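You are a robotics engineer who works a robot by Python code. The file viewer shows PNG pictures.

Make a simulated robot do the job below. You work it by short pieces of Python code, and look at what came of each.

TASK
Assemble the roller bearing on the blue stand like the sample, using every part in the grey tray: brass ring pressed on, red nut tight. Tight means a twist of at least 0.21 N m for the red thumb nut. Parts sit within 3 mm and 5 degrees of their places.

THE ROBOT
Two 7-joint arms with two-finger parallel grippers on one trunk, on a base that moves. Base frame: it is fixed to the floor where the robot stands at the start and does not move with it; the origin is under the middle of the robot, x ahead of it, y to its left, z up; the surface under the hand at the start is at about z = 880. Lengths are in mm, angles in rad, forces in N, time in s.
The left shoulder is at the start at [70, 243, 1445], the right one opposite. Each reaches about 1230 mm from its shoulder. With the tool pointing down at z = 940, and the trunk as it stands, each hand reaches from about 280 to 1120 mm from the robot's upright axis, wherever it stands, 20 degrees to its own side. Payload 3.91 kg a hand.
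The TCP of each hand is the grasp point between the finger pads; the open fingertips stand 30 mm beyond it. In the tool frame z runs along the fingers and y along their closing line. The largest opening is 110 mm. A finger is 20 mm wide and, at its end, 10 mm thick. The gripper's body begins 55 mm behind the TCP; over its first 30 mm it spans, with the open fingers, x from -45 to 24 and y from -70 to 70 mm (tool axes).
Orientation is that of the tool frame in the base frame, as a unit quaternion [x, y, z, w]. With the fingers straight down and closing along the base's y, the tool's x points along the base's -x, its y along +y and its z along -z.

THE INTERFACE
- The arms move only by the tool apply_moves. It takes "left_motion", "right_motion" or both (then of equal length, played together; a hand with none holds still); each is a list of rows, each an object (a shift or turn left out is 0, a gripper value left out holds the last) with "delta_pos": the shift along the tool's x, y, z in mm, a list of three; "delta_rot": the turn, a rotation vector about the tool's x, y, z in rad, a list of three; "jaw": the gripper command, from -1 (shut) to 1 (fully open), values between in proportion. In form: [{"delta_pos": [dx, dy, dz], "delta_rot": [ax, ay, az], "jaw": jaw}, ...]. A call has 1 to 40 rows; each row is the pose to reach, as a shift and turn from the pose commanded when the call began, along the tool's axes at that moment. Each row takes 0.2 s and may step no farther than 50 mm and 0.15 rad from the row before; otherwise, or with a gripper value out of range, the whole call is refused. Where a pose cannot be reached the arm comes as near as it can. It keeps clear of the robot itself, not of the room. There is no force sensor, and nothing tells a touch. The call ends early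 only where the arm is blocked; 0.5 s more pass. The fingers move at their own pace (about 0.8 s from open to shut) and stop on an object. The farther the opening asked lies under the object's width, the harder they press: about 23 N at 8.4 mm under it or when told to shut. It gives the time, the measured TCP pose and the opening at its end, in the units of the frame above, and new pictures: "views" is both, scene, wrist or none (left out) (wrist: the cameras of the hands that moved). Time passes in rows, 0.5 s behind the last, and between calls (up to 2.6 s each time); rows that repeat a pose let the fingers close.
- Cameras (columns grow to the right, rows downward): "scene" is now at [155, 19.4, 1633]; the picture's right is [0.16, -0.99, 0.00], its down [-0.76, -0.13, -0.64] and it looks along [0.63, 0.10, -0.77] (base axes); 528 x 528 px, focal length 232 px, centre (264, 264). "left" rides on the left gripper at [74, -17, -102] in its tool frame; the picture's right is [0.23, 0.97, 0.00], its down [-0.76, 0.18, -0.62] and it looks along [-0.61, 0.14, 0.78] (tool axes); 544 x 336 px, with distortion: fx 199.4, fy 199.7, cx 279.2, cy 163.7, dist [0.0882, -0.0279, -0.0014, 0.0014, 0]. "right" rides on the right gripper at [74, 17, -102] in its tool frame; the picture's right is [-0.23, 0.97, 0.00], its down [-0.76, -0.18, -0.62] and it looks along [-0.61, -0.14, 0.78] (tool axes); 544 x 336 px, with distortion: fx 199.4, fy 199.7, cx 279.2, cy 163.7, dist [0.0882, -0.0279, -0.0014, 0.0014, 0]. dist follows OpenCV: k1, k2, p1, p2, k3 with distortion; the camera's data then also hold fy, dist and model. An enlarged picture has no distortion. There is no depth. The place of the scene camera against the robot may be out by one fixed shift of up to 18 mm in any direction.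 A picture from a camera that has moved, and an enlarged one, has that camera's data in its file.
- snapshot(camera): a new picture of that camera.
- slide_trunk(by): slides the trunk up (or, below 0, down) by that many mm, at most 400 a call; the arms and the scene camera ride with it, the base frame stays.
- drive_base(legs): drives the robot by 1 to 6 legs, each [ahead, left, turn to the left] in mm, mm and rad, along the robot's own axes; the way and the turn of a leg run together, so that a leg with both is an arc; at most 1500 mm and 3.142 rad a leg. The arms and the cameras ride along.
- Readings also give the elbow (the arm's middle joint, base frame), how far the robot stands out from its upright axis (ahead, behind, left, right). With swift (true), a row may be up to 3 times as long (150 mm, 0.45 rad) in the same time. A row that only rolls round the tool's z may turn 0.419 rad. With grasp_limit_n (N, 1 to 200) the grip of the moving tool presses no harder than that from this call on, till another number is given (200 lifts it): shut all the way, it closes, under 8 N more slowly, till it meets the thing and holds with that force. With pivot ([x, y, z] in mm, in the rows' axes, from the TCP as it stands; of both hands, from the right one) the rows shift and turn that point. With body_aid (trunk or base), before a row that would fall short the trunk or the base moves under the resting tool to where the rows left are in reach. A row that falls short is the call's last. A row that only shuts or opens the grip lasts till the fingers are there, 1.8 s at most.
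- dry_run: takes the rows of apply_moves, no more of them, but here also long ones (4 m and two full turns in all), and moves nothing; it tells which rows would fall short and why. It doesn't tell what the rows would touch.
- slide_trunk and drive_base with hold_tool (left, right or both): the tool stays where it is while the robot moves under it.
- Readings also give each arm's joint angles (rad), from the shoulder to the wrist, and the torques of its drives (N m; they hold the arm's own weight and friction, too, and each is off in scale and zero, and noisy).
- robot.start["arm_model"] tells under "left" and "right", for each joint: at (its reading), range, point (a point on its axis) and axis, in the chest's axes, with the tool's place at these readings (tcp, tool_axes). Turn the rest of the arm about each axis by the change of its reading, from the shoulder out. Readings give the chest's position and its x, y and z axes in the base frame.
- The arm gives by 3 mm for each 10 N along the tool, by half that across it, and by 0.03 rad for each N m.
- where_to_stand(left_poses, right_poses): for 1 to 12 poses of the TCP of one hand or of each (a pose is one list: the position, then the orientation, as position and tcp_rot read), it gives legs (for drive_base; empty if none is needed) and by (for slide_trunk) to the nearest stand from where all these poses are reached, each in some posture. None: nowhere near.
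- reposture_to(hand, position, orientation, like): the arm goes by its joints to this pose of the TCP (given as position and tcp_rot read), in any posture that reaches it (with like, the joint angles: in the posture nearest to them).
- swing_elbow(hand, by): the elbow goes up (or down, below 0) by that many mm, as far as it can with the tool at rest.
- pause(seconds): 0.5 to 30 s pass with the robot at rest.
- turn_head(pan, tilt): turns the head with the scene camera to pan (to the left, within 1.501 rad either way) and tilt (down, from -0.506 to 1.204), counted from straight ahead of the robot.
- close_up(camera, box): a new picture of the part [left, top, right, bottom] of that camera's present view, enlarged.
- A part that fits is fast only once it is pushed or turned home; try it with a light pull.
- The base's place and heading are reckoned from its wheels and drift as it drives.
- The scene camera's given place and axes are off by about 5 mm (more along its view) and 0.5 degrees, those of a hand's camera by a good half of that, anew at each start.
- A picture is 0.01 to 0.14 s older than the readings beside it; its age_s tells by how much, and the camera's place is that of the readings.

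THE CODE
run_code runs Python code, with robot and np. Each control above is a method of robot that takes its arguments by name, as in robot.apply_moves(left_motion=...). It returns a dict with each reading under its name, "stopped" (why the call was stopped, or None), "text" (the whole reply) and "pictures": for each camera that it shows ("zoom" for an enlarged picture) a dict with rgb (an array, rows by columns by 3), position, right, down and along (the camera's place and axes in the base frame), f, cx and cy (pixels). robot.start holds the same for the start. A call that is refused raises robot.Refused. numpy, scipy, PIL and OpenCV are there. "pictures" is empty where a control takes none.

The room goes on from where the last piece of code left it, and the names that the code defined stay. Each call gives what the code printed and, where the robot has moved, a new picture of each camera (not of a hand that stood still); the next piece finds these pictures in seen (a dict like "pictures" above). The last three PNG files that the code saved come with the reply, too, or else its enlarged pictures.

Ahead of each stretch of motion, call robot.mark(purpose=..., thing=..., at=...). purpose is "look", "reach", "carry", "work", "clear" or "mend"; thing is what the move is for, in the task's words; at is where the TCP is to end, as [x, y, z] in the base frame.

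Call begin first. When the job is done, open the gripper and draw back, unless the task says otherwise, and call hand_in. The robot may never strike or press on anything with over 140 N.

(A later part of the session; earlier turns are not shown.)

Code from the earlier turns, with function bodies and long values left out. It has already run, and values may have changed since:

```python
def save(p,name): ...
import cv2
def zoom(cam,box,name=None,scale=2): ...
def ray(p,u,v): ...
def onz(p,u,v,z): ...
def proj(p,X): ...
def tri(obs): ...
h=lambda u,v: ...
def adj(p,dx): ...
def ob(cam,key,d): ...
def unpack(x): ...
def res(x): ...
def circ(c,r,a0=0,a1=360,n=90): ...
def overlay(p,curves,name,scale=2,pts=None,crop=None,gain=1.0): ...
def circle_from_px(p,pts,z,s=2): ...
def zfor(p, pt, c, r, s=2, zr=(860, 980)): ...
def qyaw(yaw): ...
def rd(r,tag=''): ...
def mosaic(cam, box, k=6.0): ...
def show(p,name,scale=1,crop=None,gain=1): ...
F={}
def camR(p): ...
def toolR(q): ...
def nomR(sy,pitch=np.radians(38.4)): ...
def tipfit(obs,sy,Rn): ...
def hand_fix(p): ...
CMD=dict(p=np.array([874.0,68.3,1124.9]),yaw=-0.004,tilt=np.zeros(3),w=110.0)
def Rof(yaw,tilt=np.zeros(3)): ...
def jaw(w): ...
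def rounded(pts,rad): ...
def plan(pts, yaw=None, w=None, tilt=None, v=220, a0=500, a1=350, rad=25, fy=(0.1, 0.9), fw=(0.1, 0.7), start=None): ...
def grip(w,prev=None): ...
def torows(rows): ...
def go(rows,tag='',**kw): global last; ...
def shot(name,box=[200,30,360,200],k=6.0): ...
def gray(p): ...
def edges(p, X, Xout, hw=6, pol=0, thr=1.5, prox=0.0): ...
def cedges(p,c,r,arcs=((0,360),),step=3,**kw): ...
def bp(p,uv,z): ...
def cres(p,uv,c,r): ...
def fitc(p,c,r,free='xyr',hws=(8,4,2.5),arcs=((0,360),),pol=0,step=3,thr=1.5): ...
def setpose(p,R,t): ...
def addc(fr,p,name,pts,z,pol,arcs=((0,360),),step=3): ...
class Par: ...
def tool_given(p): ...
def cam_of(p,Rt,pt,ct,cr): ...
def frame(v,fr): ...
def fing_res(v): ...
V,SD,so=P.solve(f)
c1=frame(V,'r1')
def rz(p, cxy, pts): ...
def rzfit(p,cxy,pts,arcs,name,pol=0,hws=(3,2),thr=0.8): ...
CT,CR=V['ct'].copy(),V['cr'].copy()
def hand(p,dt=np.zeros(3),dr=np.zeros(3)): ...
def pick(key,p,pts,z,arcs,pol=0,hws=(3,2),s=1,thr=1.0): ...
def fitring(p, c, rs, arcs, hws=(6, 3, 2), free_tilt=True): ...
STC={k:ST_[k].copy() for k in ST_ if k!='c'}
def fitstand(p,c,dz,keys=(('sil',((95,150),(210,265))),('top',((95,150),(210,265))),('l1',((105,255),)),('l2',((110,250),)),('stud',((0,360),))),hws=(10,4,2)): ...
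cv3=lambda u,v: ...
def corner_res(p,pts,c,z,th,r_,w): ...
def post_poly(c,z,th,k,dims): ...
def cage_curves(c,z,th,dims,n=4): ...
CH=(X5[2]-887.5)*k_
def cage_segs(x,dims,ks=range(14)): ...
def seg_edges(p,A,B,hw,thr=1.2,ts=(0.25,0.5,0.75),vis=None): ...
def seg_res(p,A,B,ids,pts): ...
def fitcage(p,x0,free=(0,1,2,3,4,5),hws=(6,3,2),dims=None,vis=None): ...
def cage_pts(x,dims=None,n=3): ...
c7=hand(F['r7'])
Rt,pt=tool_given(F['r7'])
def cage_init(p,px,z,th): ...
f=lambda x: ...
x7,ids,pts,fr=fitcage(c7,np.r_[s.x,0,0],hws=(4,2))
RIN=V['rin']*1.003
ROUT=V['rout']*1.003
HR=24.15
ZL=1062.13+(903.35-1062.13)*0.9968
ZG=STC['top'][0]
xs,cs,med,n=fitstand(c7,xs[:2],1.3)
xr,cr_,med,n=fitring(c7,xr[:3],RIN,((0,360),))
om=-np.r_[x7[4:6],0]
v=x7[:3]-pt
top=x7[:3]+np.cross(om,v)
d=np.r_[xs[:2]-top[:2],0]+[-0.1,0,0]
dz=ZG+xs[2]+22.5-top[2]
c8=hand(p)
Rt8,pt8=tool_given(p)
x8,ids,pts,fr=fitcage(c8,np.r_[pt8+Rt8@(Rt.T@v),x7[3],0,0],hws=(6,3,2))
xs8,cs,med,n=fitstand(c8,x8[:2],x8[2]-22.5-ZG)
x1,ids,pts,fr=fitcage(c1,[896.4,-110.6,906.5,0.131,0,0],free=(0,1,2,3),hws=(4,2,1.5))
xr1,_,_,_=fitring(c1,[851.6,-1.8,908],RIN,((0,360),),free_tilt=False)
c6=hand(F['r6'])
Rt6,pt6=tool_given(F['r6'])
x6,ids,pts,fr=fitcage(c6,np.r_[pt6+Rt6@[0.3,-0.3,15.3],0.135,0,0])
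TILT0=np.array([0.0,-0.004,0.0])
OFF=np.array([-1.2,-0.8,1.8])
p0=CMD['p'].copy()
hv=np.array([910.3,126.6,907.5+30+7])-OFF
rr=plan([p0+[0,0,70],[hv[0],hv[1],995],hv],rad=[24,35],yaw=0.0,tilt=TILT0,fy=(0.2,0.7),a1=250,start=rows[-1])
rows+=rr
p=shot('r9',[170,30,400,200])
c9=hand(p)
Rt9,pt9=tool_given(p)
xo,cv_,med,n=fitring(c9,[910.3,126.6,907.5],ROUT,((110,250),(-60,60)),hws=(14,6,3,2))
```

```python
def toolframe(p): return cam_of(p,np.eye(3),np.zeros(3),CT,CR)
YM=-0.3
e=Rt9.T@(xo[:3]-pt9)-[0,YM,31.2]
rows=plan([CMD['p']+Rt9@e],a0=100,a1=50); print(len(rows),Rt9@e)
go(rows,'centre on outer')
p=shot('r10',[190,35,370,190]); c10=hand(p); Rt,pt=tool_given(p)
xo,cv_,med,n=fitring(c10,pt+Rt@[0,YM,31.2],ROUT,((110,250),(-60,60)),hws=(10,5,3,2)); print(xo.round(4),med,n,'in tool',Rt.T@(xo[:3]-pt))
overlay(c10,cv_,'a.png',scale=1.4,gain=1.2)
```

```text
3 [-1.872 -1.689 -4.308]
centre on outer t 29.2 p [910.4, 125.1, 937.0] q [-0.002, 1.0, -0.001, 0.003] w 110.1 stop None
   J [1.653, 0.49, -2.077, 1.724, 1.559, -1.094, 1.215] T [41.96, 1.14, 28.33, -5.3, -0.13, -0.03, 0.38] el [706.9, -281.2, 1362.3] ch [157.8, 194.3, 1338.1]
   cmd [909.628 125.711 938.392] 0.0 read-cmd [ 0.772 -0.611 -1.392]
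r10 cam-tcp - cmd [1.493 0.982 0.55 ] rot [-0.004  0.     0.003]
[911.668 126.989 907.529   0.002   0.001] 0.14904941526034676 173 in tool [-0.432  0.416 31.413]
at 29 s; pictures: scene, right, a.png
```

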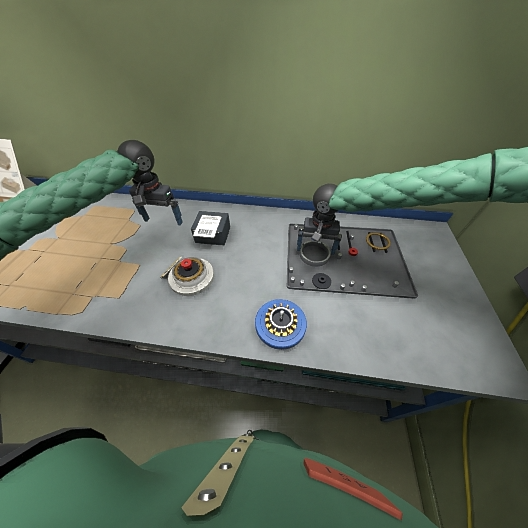

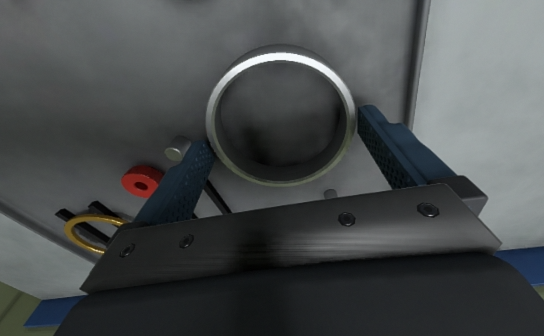

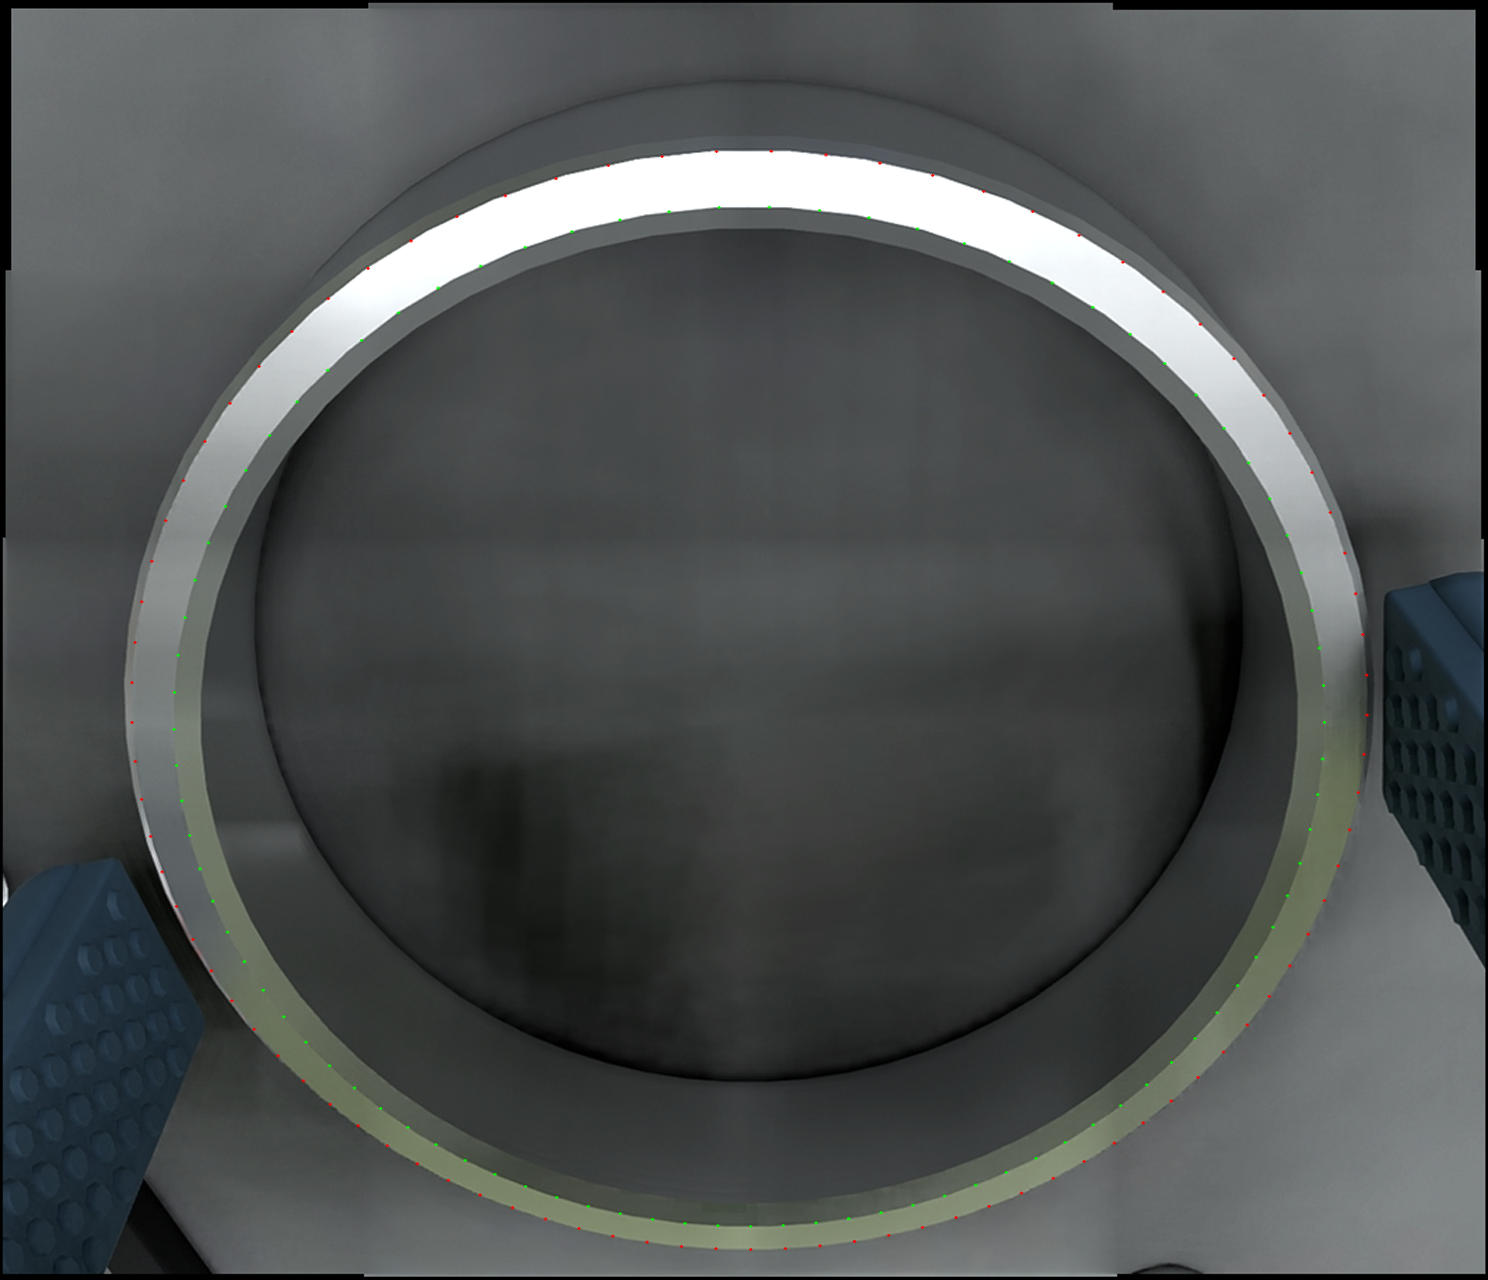

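```python
b=CMD['p'].copy()
rows=[dict(CMD,p=b+d) for d in([0.2,0.55,-0.4],[0.2,0.55,-1.4],[0.2,0.55,-3.2],[0.2,0.55,-5.0])]
go(rows,'past the rim')
p=shot('r11',[190,35,370,195]); c11=hand(p); Rt,pt=tool_given(p)
xo,cv_,med,n=fitring(c11,pt+Rt@[-0.2,YM,26.6],ROUT,((120,240),(-55,55)),hws=(12,6,3,2)); it=Rt.T@(xo[:3]-pt); print(xo.round(4),med,n,'in tool',it)
overlay(c11,cv_,'a.png',scale=1.2,gain=1.2)
if it[2]<27.6 and med<0.3:
    b=CMD['p'].copy(); rows=plan([b+[0,0,-(it[2]-15)]],a0=150,a1=100); rows+=grip(0,rows)
    go(rows,'grip outer')
    p=shot('r12',[180,45,390,205]); c12=hand(p); Rt,pt=tool_given(p)
    xo,cv_,med,n=fitring(c12,pt+Rt@[it[0],YM,15],ROUT,((120,240),(-55,55)),hws=(12,6,3,2)); it=Rt.T@(xo[:3]-pt); print(xo.round(4),med,n,'in tool',it)
    overlay(c12,cv_,'b.png',scale=1,gain=1.2)
```

```text
past the rim t 30.3 p [908.4, 124.3, 933.9] q [-0.002, 1.0, -0.001, 0.003] w 110.1 stop None
   J [1.648, 0.489, -2.077, 1.721, 1.553, -1.091, 1.216] T [41.69, 0.51, 28.35, -4.88, -0.28, 0.16, 0.36] el [708.1, -277.2, 1359.4] ch [157.9, 194.3, 1338.1]
   cmd [909.828 126.261 933.392] 0.0 read-cmd [-1.428 -1.961  0.508]
r11 cam-tcp - cmd [-0.443  0.54   0.186] rot [-0.005 -0.001  0.002]
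[910.199 126.665 906.549   0.      0.   ] 0.13030877064523116 154 in tool [-0.67  -0.011 27.033]
grip outer t 32.4 p [909.3, 125.8, 921.1] q [-0.002, 1.0, 0.0, 0.002] w 108.0 stop None
   J [1.63, 0.487, -2.079, 1.712, 1.541, -1.084, 1.215] T [42.99, 1.87, 29.95, -5.01, 0.08, 0.09, 0.36] el [707.6, -277.1, 1350.2] ch [158.1, 194.3, 1338.1]
   cmd [909.828 126.261 921.359] 0.0 read-cmd [-0.528 -0.461 -0.259]
r12 cam-tcp - cmd [0.807 0.287 1.384] rot [-0.004  0.     0.003]
[911.483 126.168 908.345   0.001  -0.001] 0.1443554069399418 154 in tool [-0.792 -0.332 14.402]
at 32 s; pictures: scene, right, a.png, b.png
```

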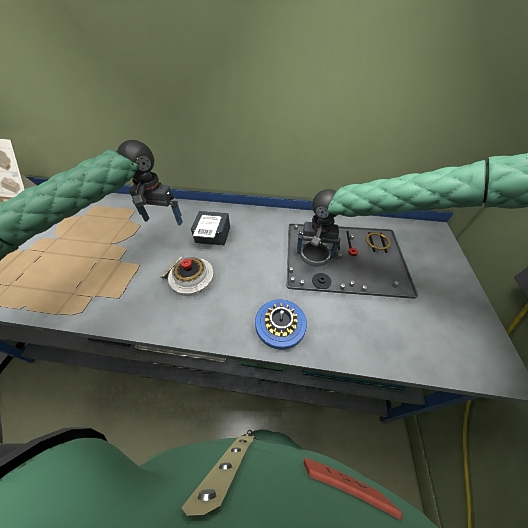

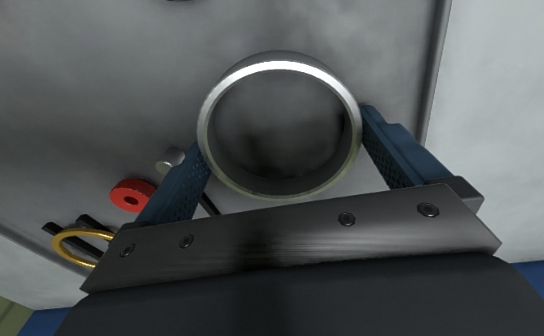

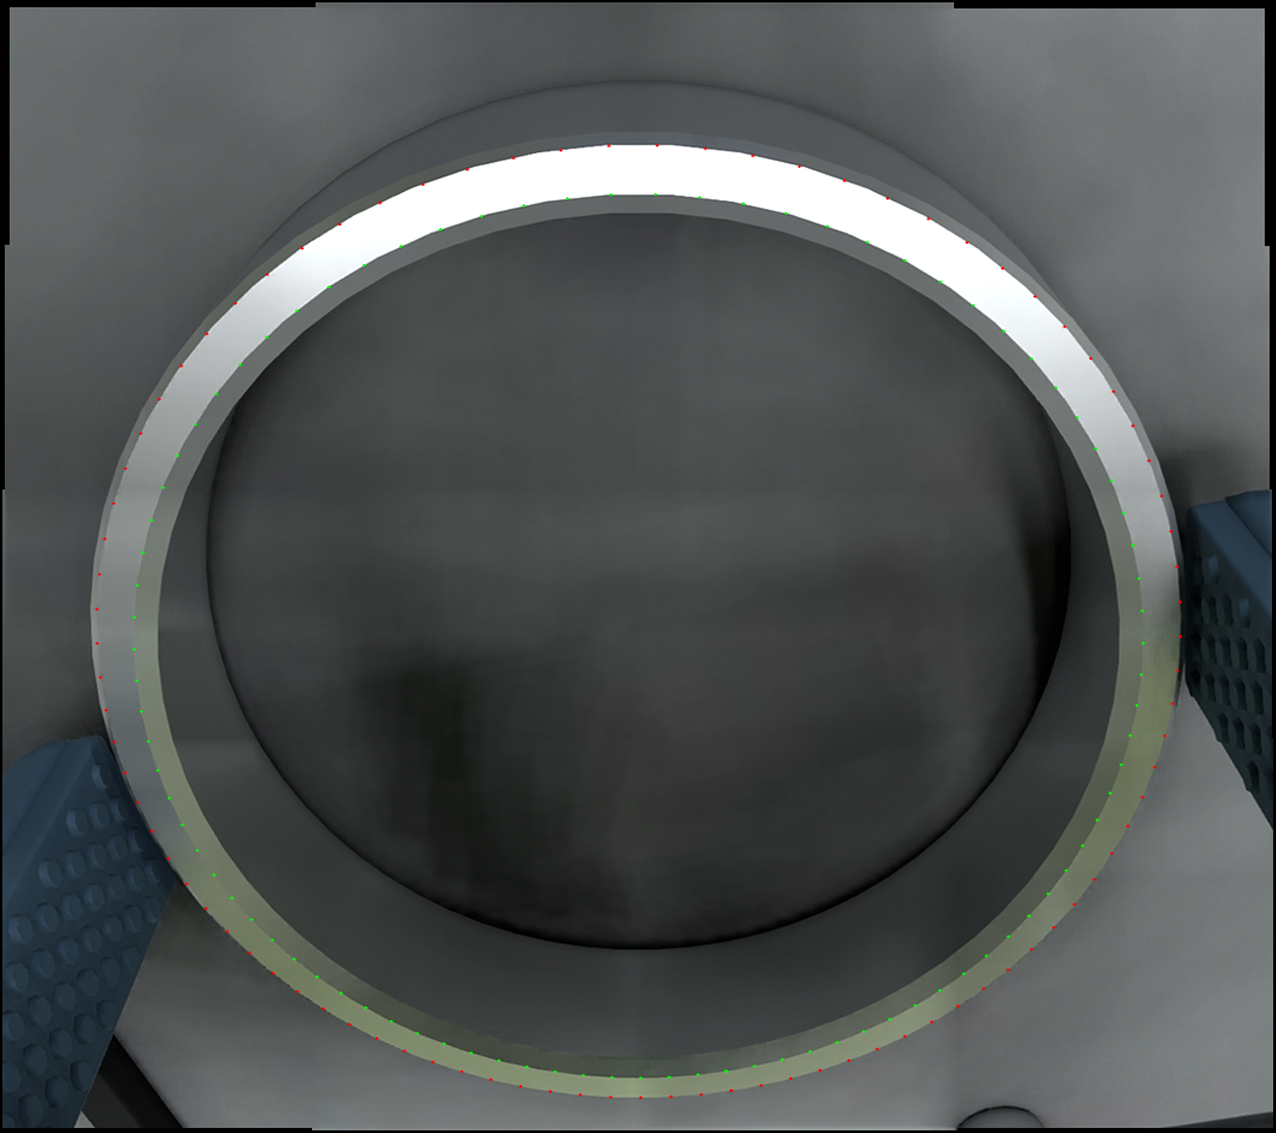

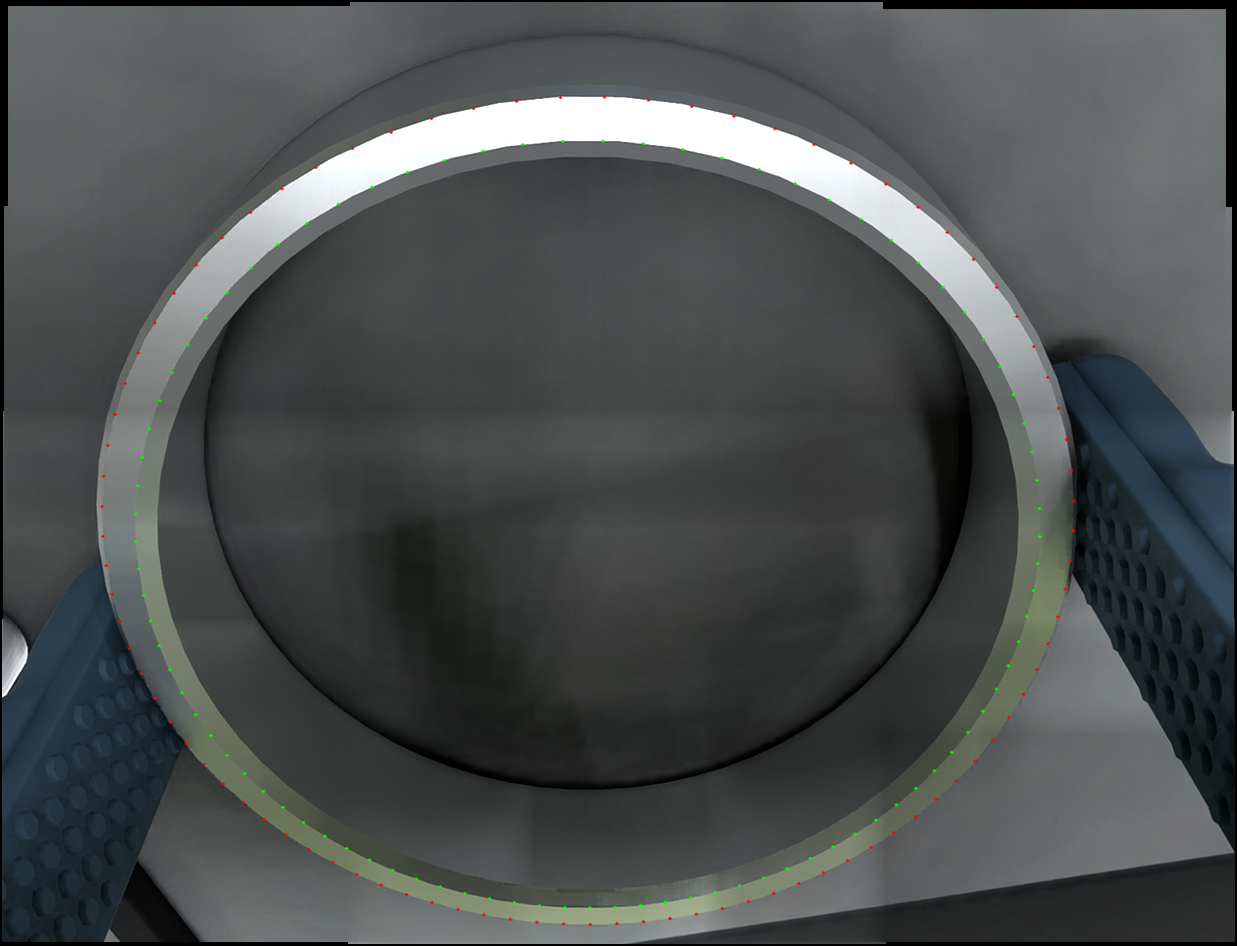

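```python
g=CMD['p'].copy(); hv=np.array([617.6,217.85,948.0])
robot.mark(purpose='carry',thing='outer ring',at=[619,217,942])
rows=plan([g+[0,0,60],[hv[0]+90,hv[1]-28,1014],[hv[0],hv[1],1014],hv],rad=[32,40,22],a0=300,a1=150)
print(len(rows)); go(rows,'outer over stand')
p=shot('r13',[170,0,400,205]); c13=hand(p); Rt,pt=tool_given(p)
xo,cv_,med,n=fitring(c13,pt+Rt@it,ROUT,((120,240),(-55,55)),hws=(8,4,2)); it=Rt.T@(xo[:3]-pt); print('outer',xo.round(4),med,n,'in tool',it)
overlay(c13,cv_,'a.png',scale=1,gain=1.2)
```

```text
15
outer over stand t 35.7 p [615.5, 216.9, 947.5] q [-0.003, 1.0, -0.001, 0.002] w 108.0 stop None
   J [1.646, 0.368, -2.103, 2.258, 1.278, -1.145, 1.93] T [35.96, 2.69, 27.46, -0.73, -0.07, 0.1, 0.34] el [729.3, -219.8, 1360.2] ch [157.6, 194.5, 1340.9]
   cmd [617.6  217.85 948.  ] 0.0 read-cmd [-2.1  -0.95 -0.5 ]
r13 cam-tcp - cmd [1.284 0.816 1.129] rot [-0.004  0.002  0.004]
outer [619.704 218.294 934.746  -0.      0.001] 0.16843218128075604 153 in tool [-0.789 -0.313 14.386]
at 36 s; pictures: scene, right, a.png
```

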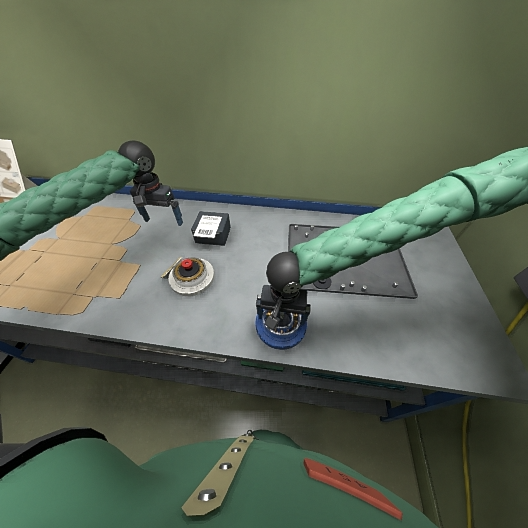

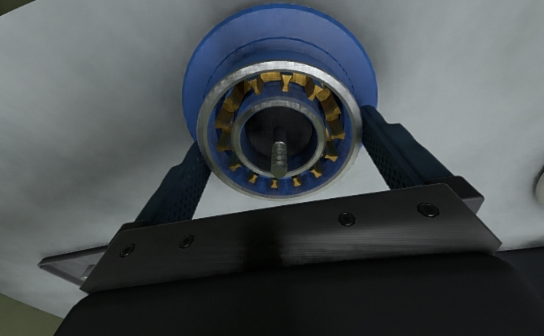

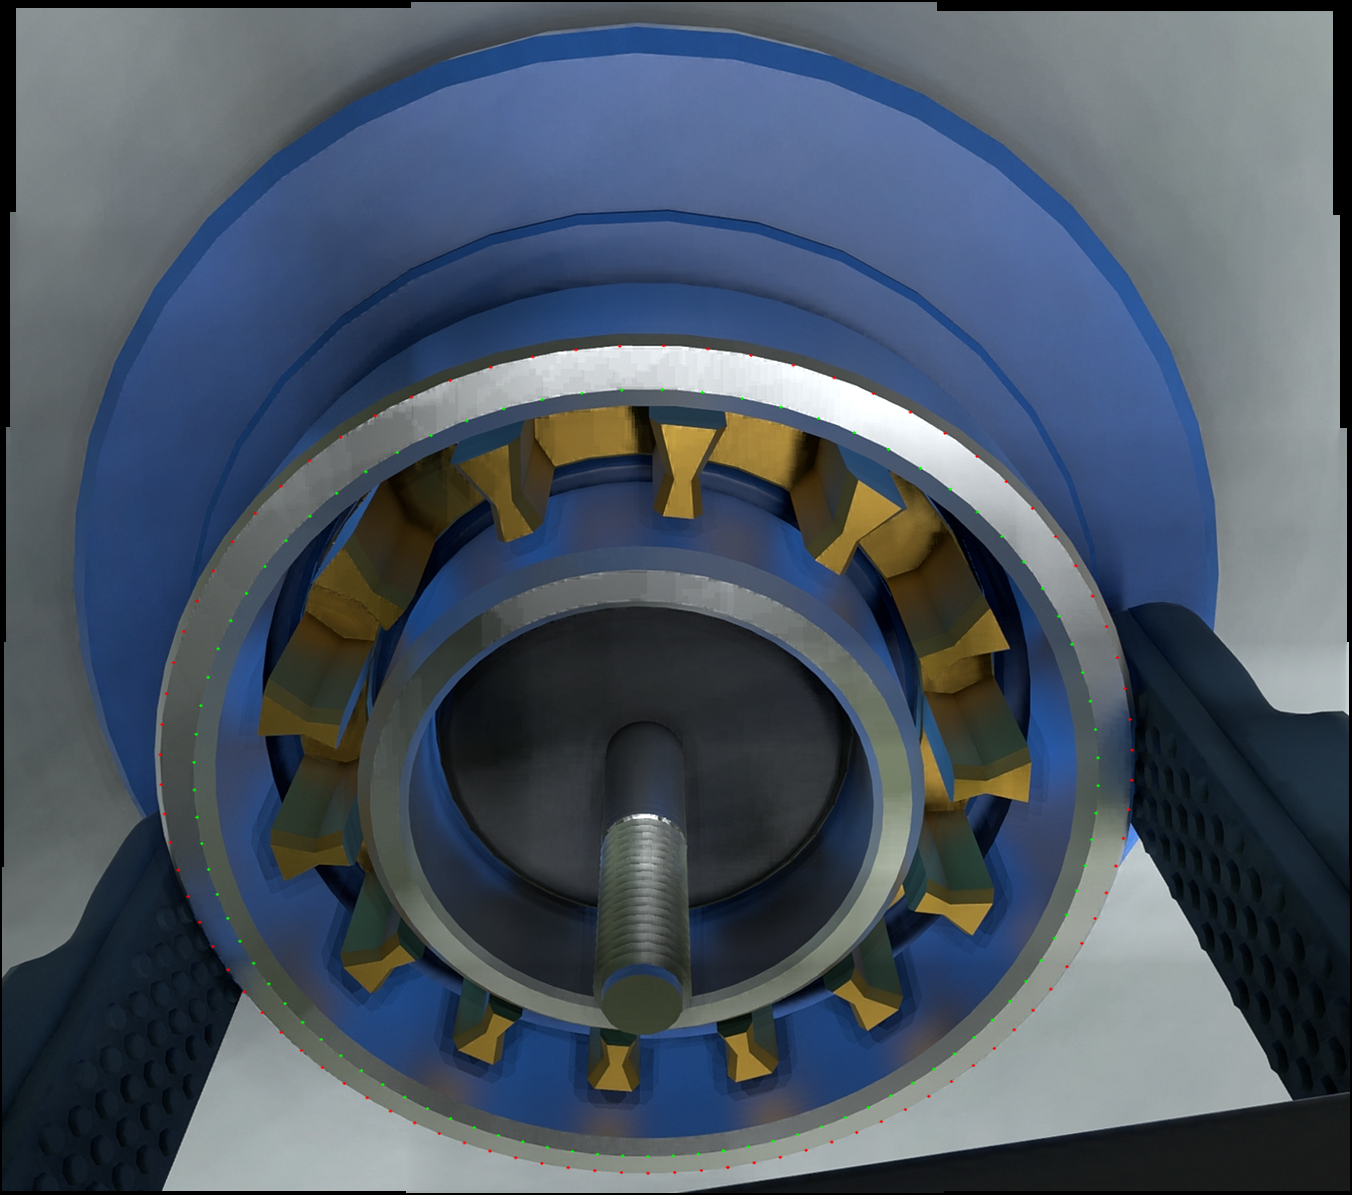

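```python
SK=(('sil',((110,250),)),('top',((110,250),)),('l1',((135,225),)),('stud',((0,360),)))
st0=onz(c13,641,1004,STC['stud'][0])
xs,cs,med,n=fitstand(c13,st0[:2],0.0,keys=SK); print('stand',xs,med,n)
xr,cr_,med,n=fitring(c13,np.r_[xs[:2],ZL+HR+xs[2]],RIN,((0,360),)); print('inner',xr.round(4),med,n,'rel',xr[:2]-xs[:2],xr[2]-HR-ZL-xs[2])
xc,ids,pts,fr=fitcage(c13,np.r_[xs[:2],ZG+24.4+xs[2],0.134,0,0],free=(0,1,2,3)); print('cage',xc,np.median(np.abs(fr)),'rel',xc[:2]-xs[:2],xc[2]-xr[2])
print('outer rel inner',xo[:3]-xr[:3])
overlay(c13,cv_+cs+cr_+[cage_pts(xc)],'a.png',scale=1,gain=1.2)
```

```text
stand [619.88  217.996   0.353] 0.27753220062174994 241
inner [619.898 217.648 928.26    0.001  -0.   ] 0.15420710331342086 232 rel [ 0.018 -0.348] -0.10122330762004583
cage [620.005 217.944 926.362   0.133   0.      0.   ] 0.008455252691092596 rel [ 0.125 -0.052] -1.8978721474189797
outer rel inner [-0.194  0.646  6.486]
at 36 s; pictures: a.png
```

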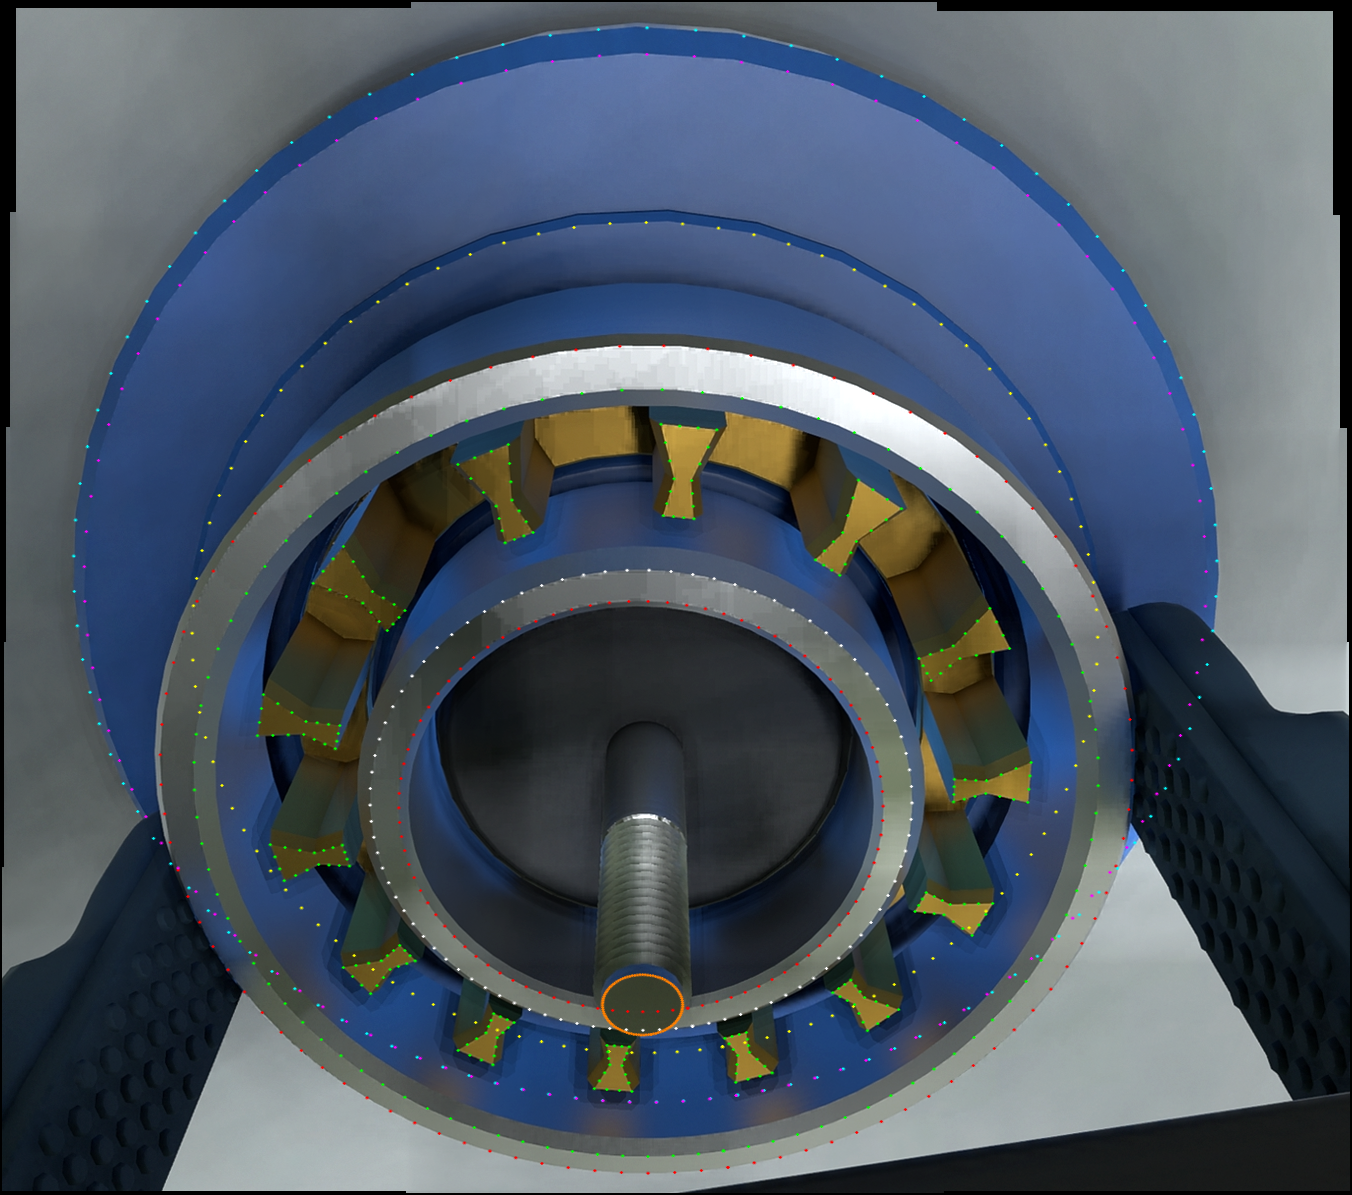

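```python
b=CMD['p'].copy()
rows=[dict(CMD,p=b+d) for d in([0.2,-0.5,-1.5],[0.2,-0.5,-4.5],[0.2,-0.5,-6.4],[0.2,-0.5,-7.2])]
go(rows,'seat outer')
p=shot('r14',[180,45,390,205]); c14=hand(p); Rt,pt=tool_given(p)
xo,cv_,med,n=fitring(c14,pt+Rt@it,ROUT,((120,240),(-55,55)),hws=(8,4,2)); print('outer',xo.round(4),med,n,'in tool',Rt.T@(xo[:3]-pt))
xr,cr_,med,n=fitring(c14,xo[:3],RIN,((0,360),)); print('inner',xr.round(4),med,n,'outer rel inner',xo[:3]-xr[:3])
overlay(c14,cv_+cr_,'a.png',scale=1,gain=1.2)
```

```text
seat outer t 36.6 p [618.1, 215.3, 941.8] q [-0.002, 1.0, -0.001, 0.002] w 108.0 stop None
   J [1.637, 0.372, -2.11, 2.253, 1.265, -1.141, 1.929] T [35.57, 2.16, 27.73, 0.58, -0.15, 0.18, 0.61] el [730.2, -222.4, 1355.8] ch [157.7, 194.3, 1340.9]
   cmd [617.8  217.35 940.8 ] 0.0 read-cmd [ 0.3  -2.05  1.  ]
r14 cam-tcp - cmd [-0.715 -0.731  2.894] rot [-0.004  0.001  0.005]
outer [617.922 216.234 929.298   0.     -0.   ] 0.167308861365453 154 in tool [-0.793 -0.326 14.4  ]
inner [616.833 217.065 930.687   0.018   0.031] 0.5730704227282164 155 outer rel inner [ 1.089 -0.831 -1.389]
at 37 s; pictures: scene, right, a.png
```

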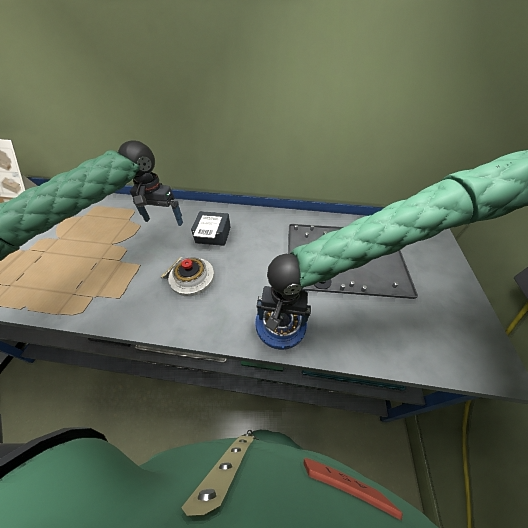

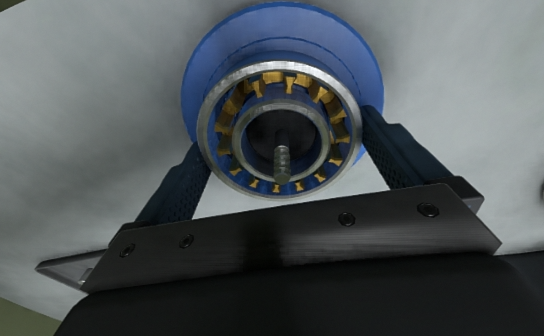

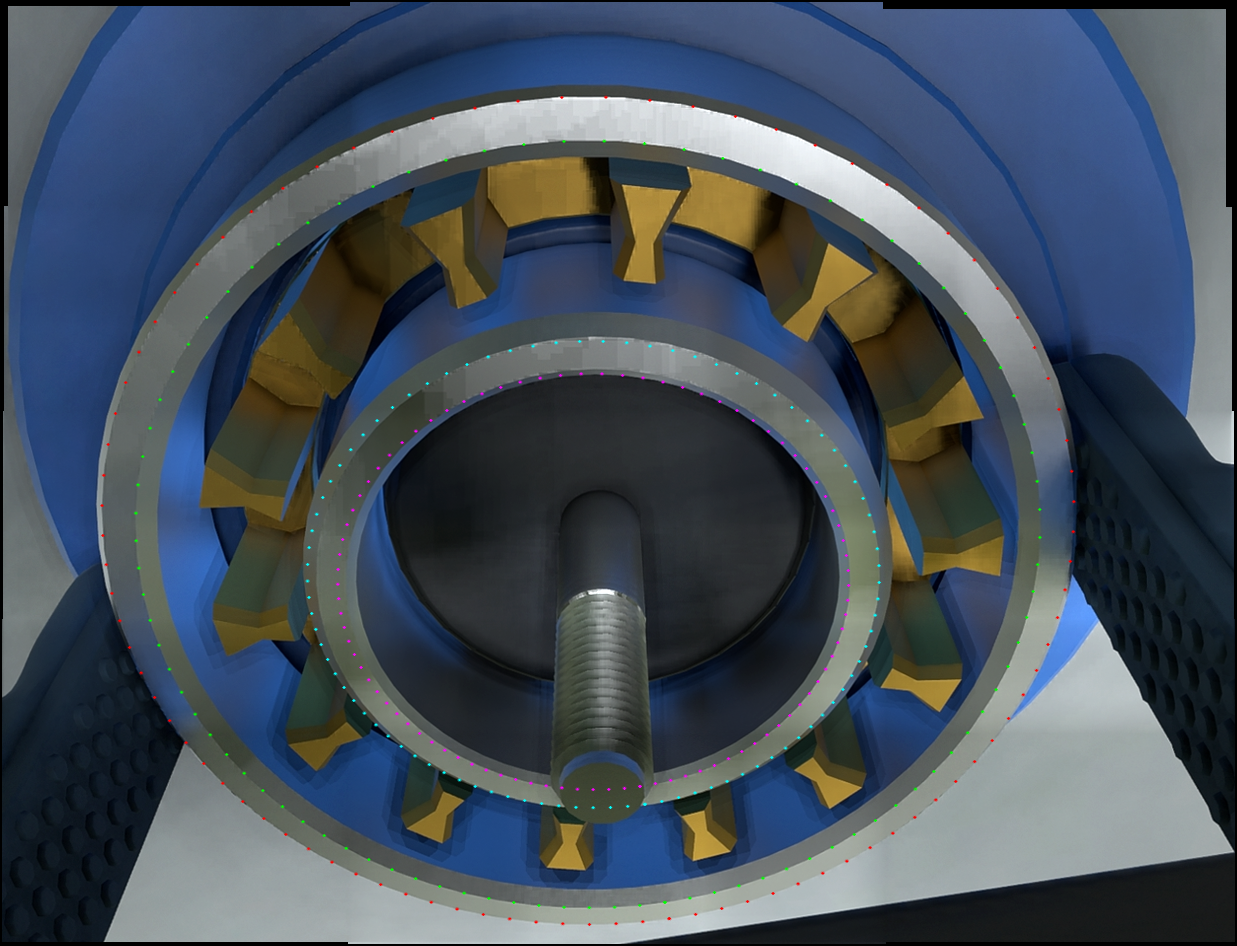

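```python
def fitassy(p,c0,hw0=22):
    # coarse search on the cage's posts and the inner ring, then a fine fit; c0: guess of the inner ring's top centre
    g=gray(p); G=np.sqrt(sum(cv2.Sobel(cv2.GaussianBlur(g[...,k],(0,0),1.2),cv2.CV_32F,a,b)**2 for k in range(3) for a,b in((1,0),(0,1)))); G=np.minimum(G,60)
    M=np.concatenate([circ(np.zeros(3),r_,n=80) for r_ in RIN]+[circ([0,0,-1.8],33.5,90,270,40),circ([0,0,-1],27.4,n=80),circ([0,0,STC['stud'][0]-ZL-HR],STC['stud'][1],n=30)])
    best=(-1,None); view=(c0-p['position'])/abs(c0[2]-p['position'][2])
    for dz in np.arange(-3,3.1,1.0):
        for dx in np.arange(-3.5,3.6,0.25):
            for dy in np.arange(-3.5,3.6,0.25):
                c=c0+[dx,dy,0]-view*dz; uv=proj(p,M+c).astype(int); ok=(uv[:,0]>0)&(uv[:,1]>0)&(uv[:,0]<G.shape[1])&(uv[:,1]<G.shape[0])
                s=G[uv[ok,1],uv[ok,0]].sum()
                if s>best[0]: best=(s,c)
    return best[1]
c0=fitassy(c14,xo[:3]); print(c0)
xr,cr_,med,n=fitring(c14,c0,RIN,((0,360),),hws=(3,2),free_tilt=False); print('inner',xr.round(4),med,n,'outer rel inner',xo[:3]-xr[:3])
xc,ids,pts,fr=fitcage(c14,np.r_[xr[:3]+[0.1,0.3,-1.9],0.134,0,0],free=(0,1,2,3)); print('cage',xc,np.median(np.abs(fr)),'rel',xc[:3]-xr[:3])
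overlay(c14,cv_+cr_+[cage_pts(xc)],'a.png',scale=1,gain=1.2)
```

```text
[617.422 217.484 929.298]
inner [617.672 217.466 928.973   0.     -0.   ] 0.16490985315588258 231 outer rel inner [ 0.25  -1.232  0.325]
cage [617.777 217.757 927.094   0.134   0.      0.   ] 0.01257905032068729 rel [ 0.104  0.291 -1.879]
at 37 s; pictures: a.png
```

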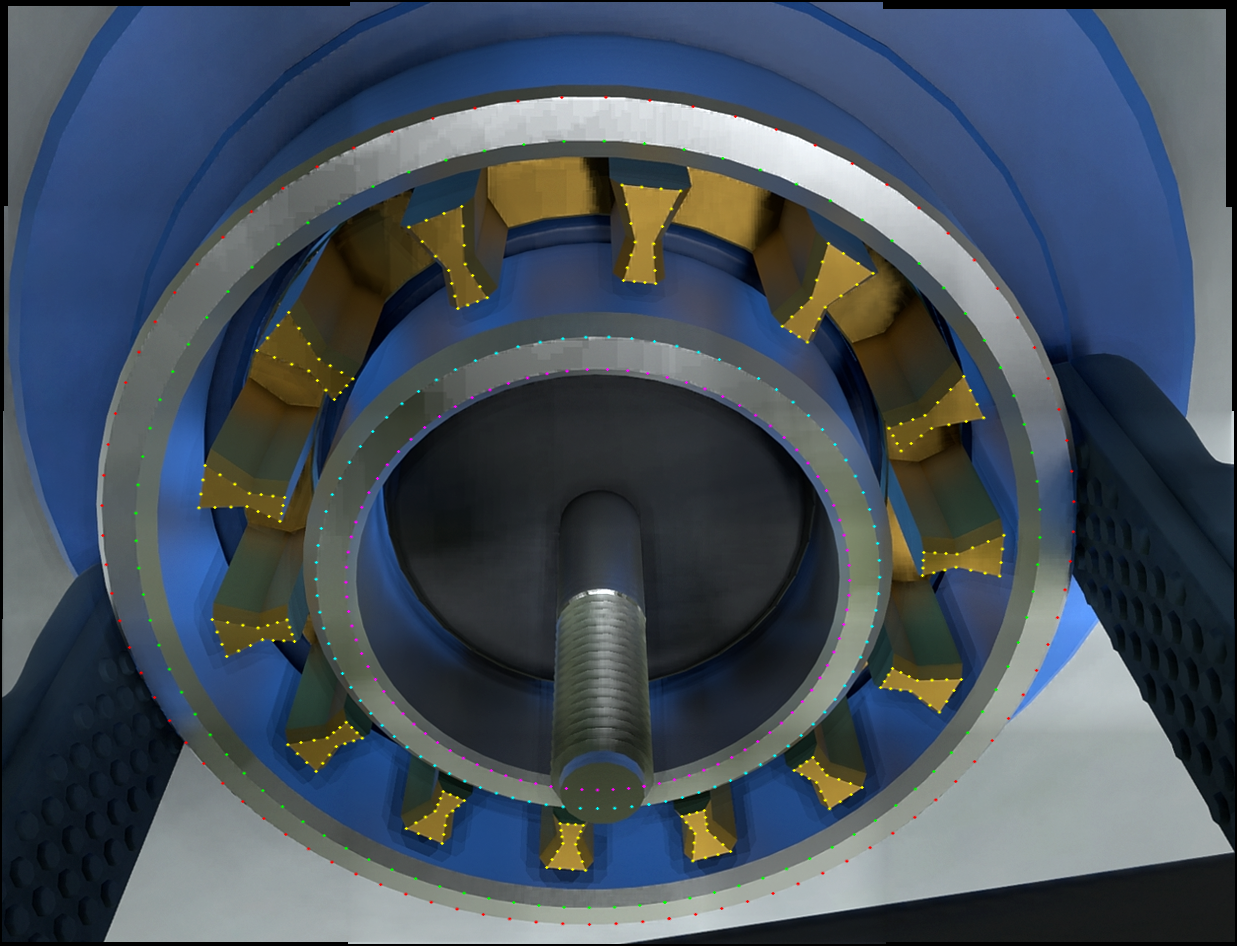

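```python
b=CMD['p'].copy()
rows=[dict(CMD,p=b+d) for d in([-0.25,1.25,0],[-0.25,1.25,-0.9])]
go(rows,'seat outer 2')
p=shot('r15',[190,55,380,205]); c15=hand(p); Rt,pt=tool_given(p)
xo,cv_,med,n=fitring(c15,pt+Rt@it,ROUT,((120,240),(-55,55)),hws=(8,4,2)); print('outer',xo.round(4),med,n,'in tool',Rt.T@(xo[:3]-pt))
xr,cr_,med,n=fitring(c15,fitassy(c15,xo[:3]),RIN,((0,360),),hws=(3,2),free_tilt=False); print('inner',xr.round(4),med,n,'outer rel inner',xo[:3]-xr[:3])
overlay(c15,cv_+cr_,'a.png',scale=1,gain=1.2)
```

```text
seat outer 2 t 37.4 p [615.7, 217.0, 941.7] q [-0.003, 1.0, -0.001, 0.002] w 108.0 stop None
   J [1.634, 0.367, -2.108, 2.253, 1.264, -1.143, 1.932] T [36.51, 2.73, 25.49, -0.06, -0.23, 0.18, 0.38] el [727.0, -217.5, 1355.4] ch [157.5, 194.3, 1341.0]
   cmd [617.55 218.6  939.9 ] 0.0 read-cmd [-1.85 -1.6   1.8 ]
r15 cam-tcp - cmd [-0.099 -0.558  3.593] rot [-0.004  0.002  0.004]
outer [618.266 217.672 929.125   0.002   0.001] 0.16173241370634833 154 in tool [-0.788 -0.319 14.37 ]
inner [619.104 216.917 929.148   0.      0.   ] 0.18231866959274404 228 outer rel inner [-0.839  0.755 -0.023]
at 37 s; pictures: scene, a.png
```

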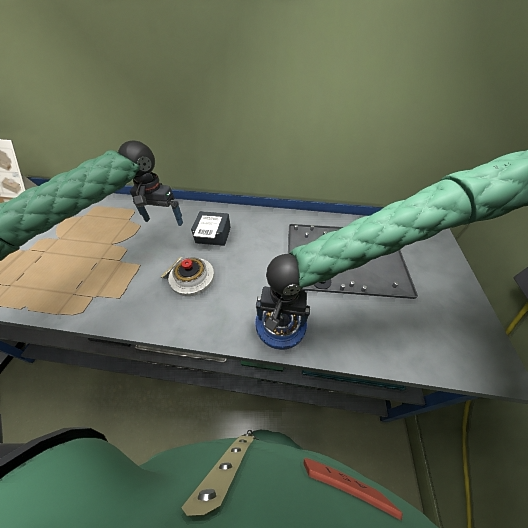

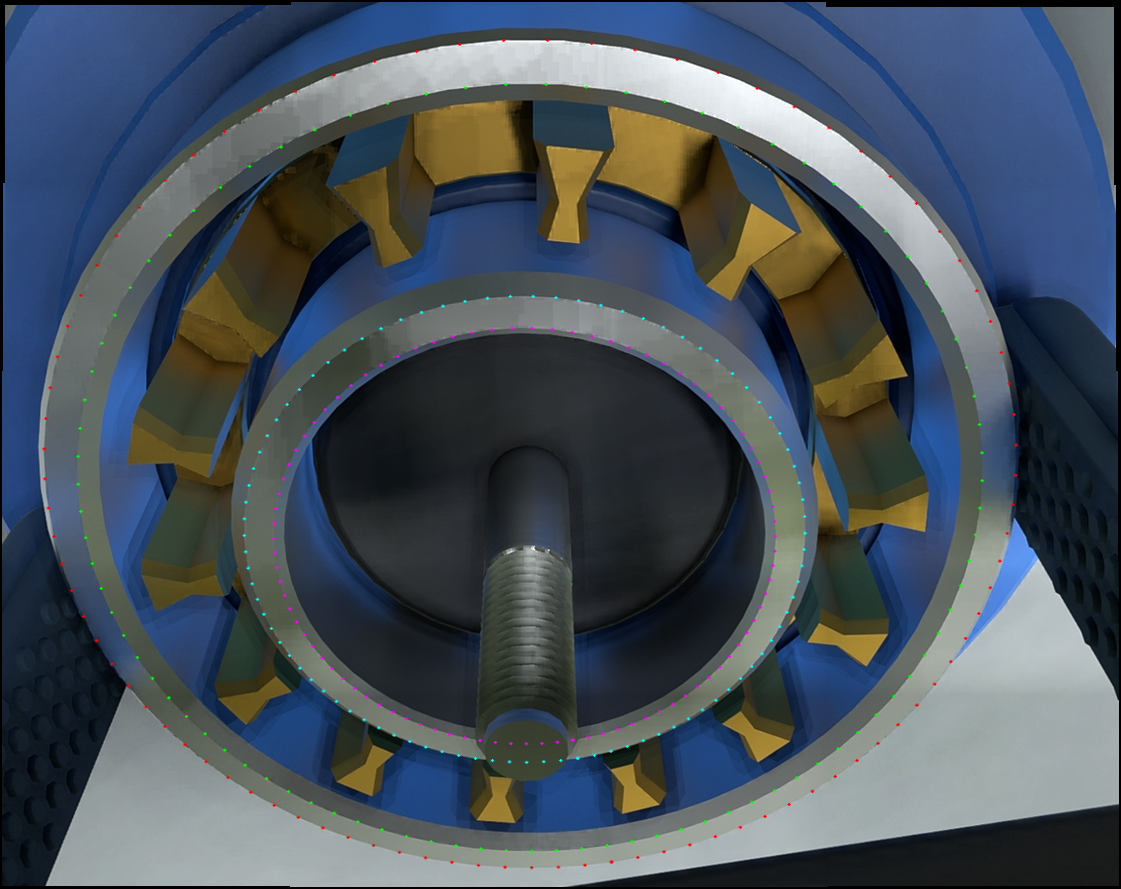

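```python
b=CMD['p'].copy()
rows=[dict(CMD,p=np.array([618.1,217.9,b[2]]))]
go(rows,'centre outer')
p=shot('r16',[190,55,380,205]); c16=hand(p); Rt,pt=tool_given(p)
xo,cv_,med,n=fitring(c16,pt+Rt@it,ROUT,((120,240),(-55,55)),hws=(8,4,2)); print('outer',xo.round(4),med,n,'in tool',Rt.T@(xo[:3]-pt))
xr,cr_,med,n=fitring(c16,fitassy(c16,xo[:3]),RIN,((0,360),),hws=(3,2),free_tilt=False); print('inner',xr.round(4),med,n,'outer rel inner',xo[:3]-xr[:3])
overlay(c16,cv_+cr_,'a.png',scale=1,gain=1.2)
```

```text
centre outer t 37.9 p [616.1, 216.2, 941.3] q [-0.001, 1.0, -0.001, 0.001] w 108.0 stop None
   J [1.635, 0.37, -2.108, 2.253, 1.265, -1.143, 1.93] T [34.74, 3.0, 25.38, 0.58, -0.51, 0.08, 0.39] el [731.0, -218.9, 1353.2] ch [157.3, 194.4, 1340.9]
   cmd [618.1 217.9 939.9] 0.0 read-cmd [-2.  -1.7  1.4]
r16 cam-tcp - cmd [-0.034 -2.109  3.245] rot [-0.005  0.002  0.003]
outer [618.881 215.404 928.788  -0.      0.   ] 0.179837214490679 153 in tool [-0.784 -0.316 14.361]
inner [619.255 215.762 928.86   -0.     -0.   ] 0.16184864972351481 228 outer rel inner [-0.373 -0.357 -0.073]
at 38 s; pictures: scene, a.png
```

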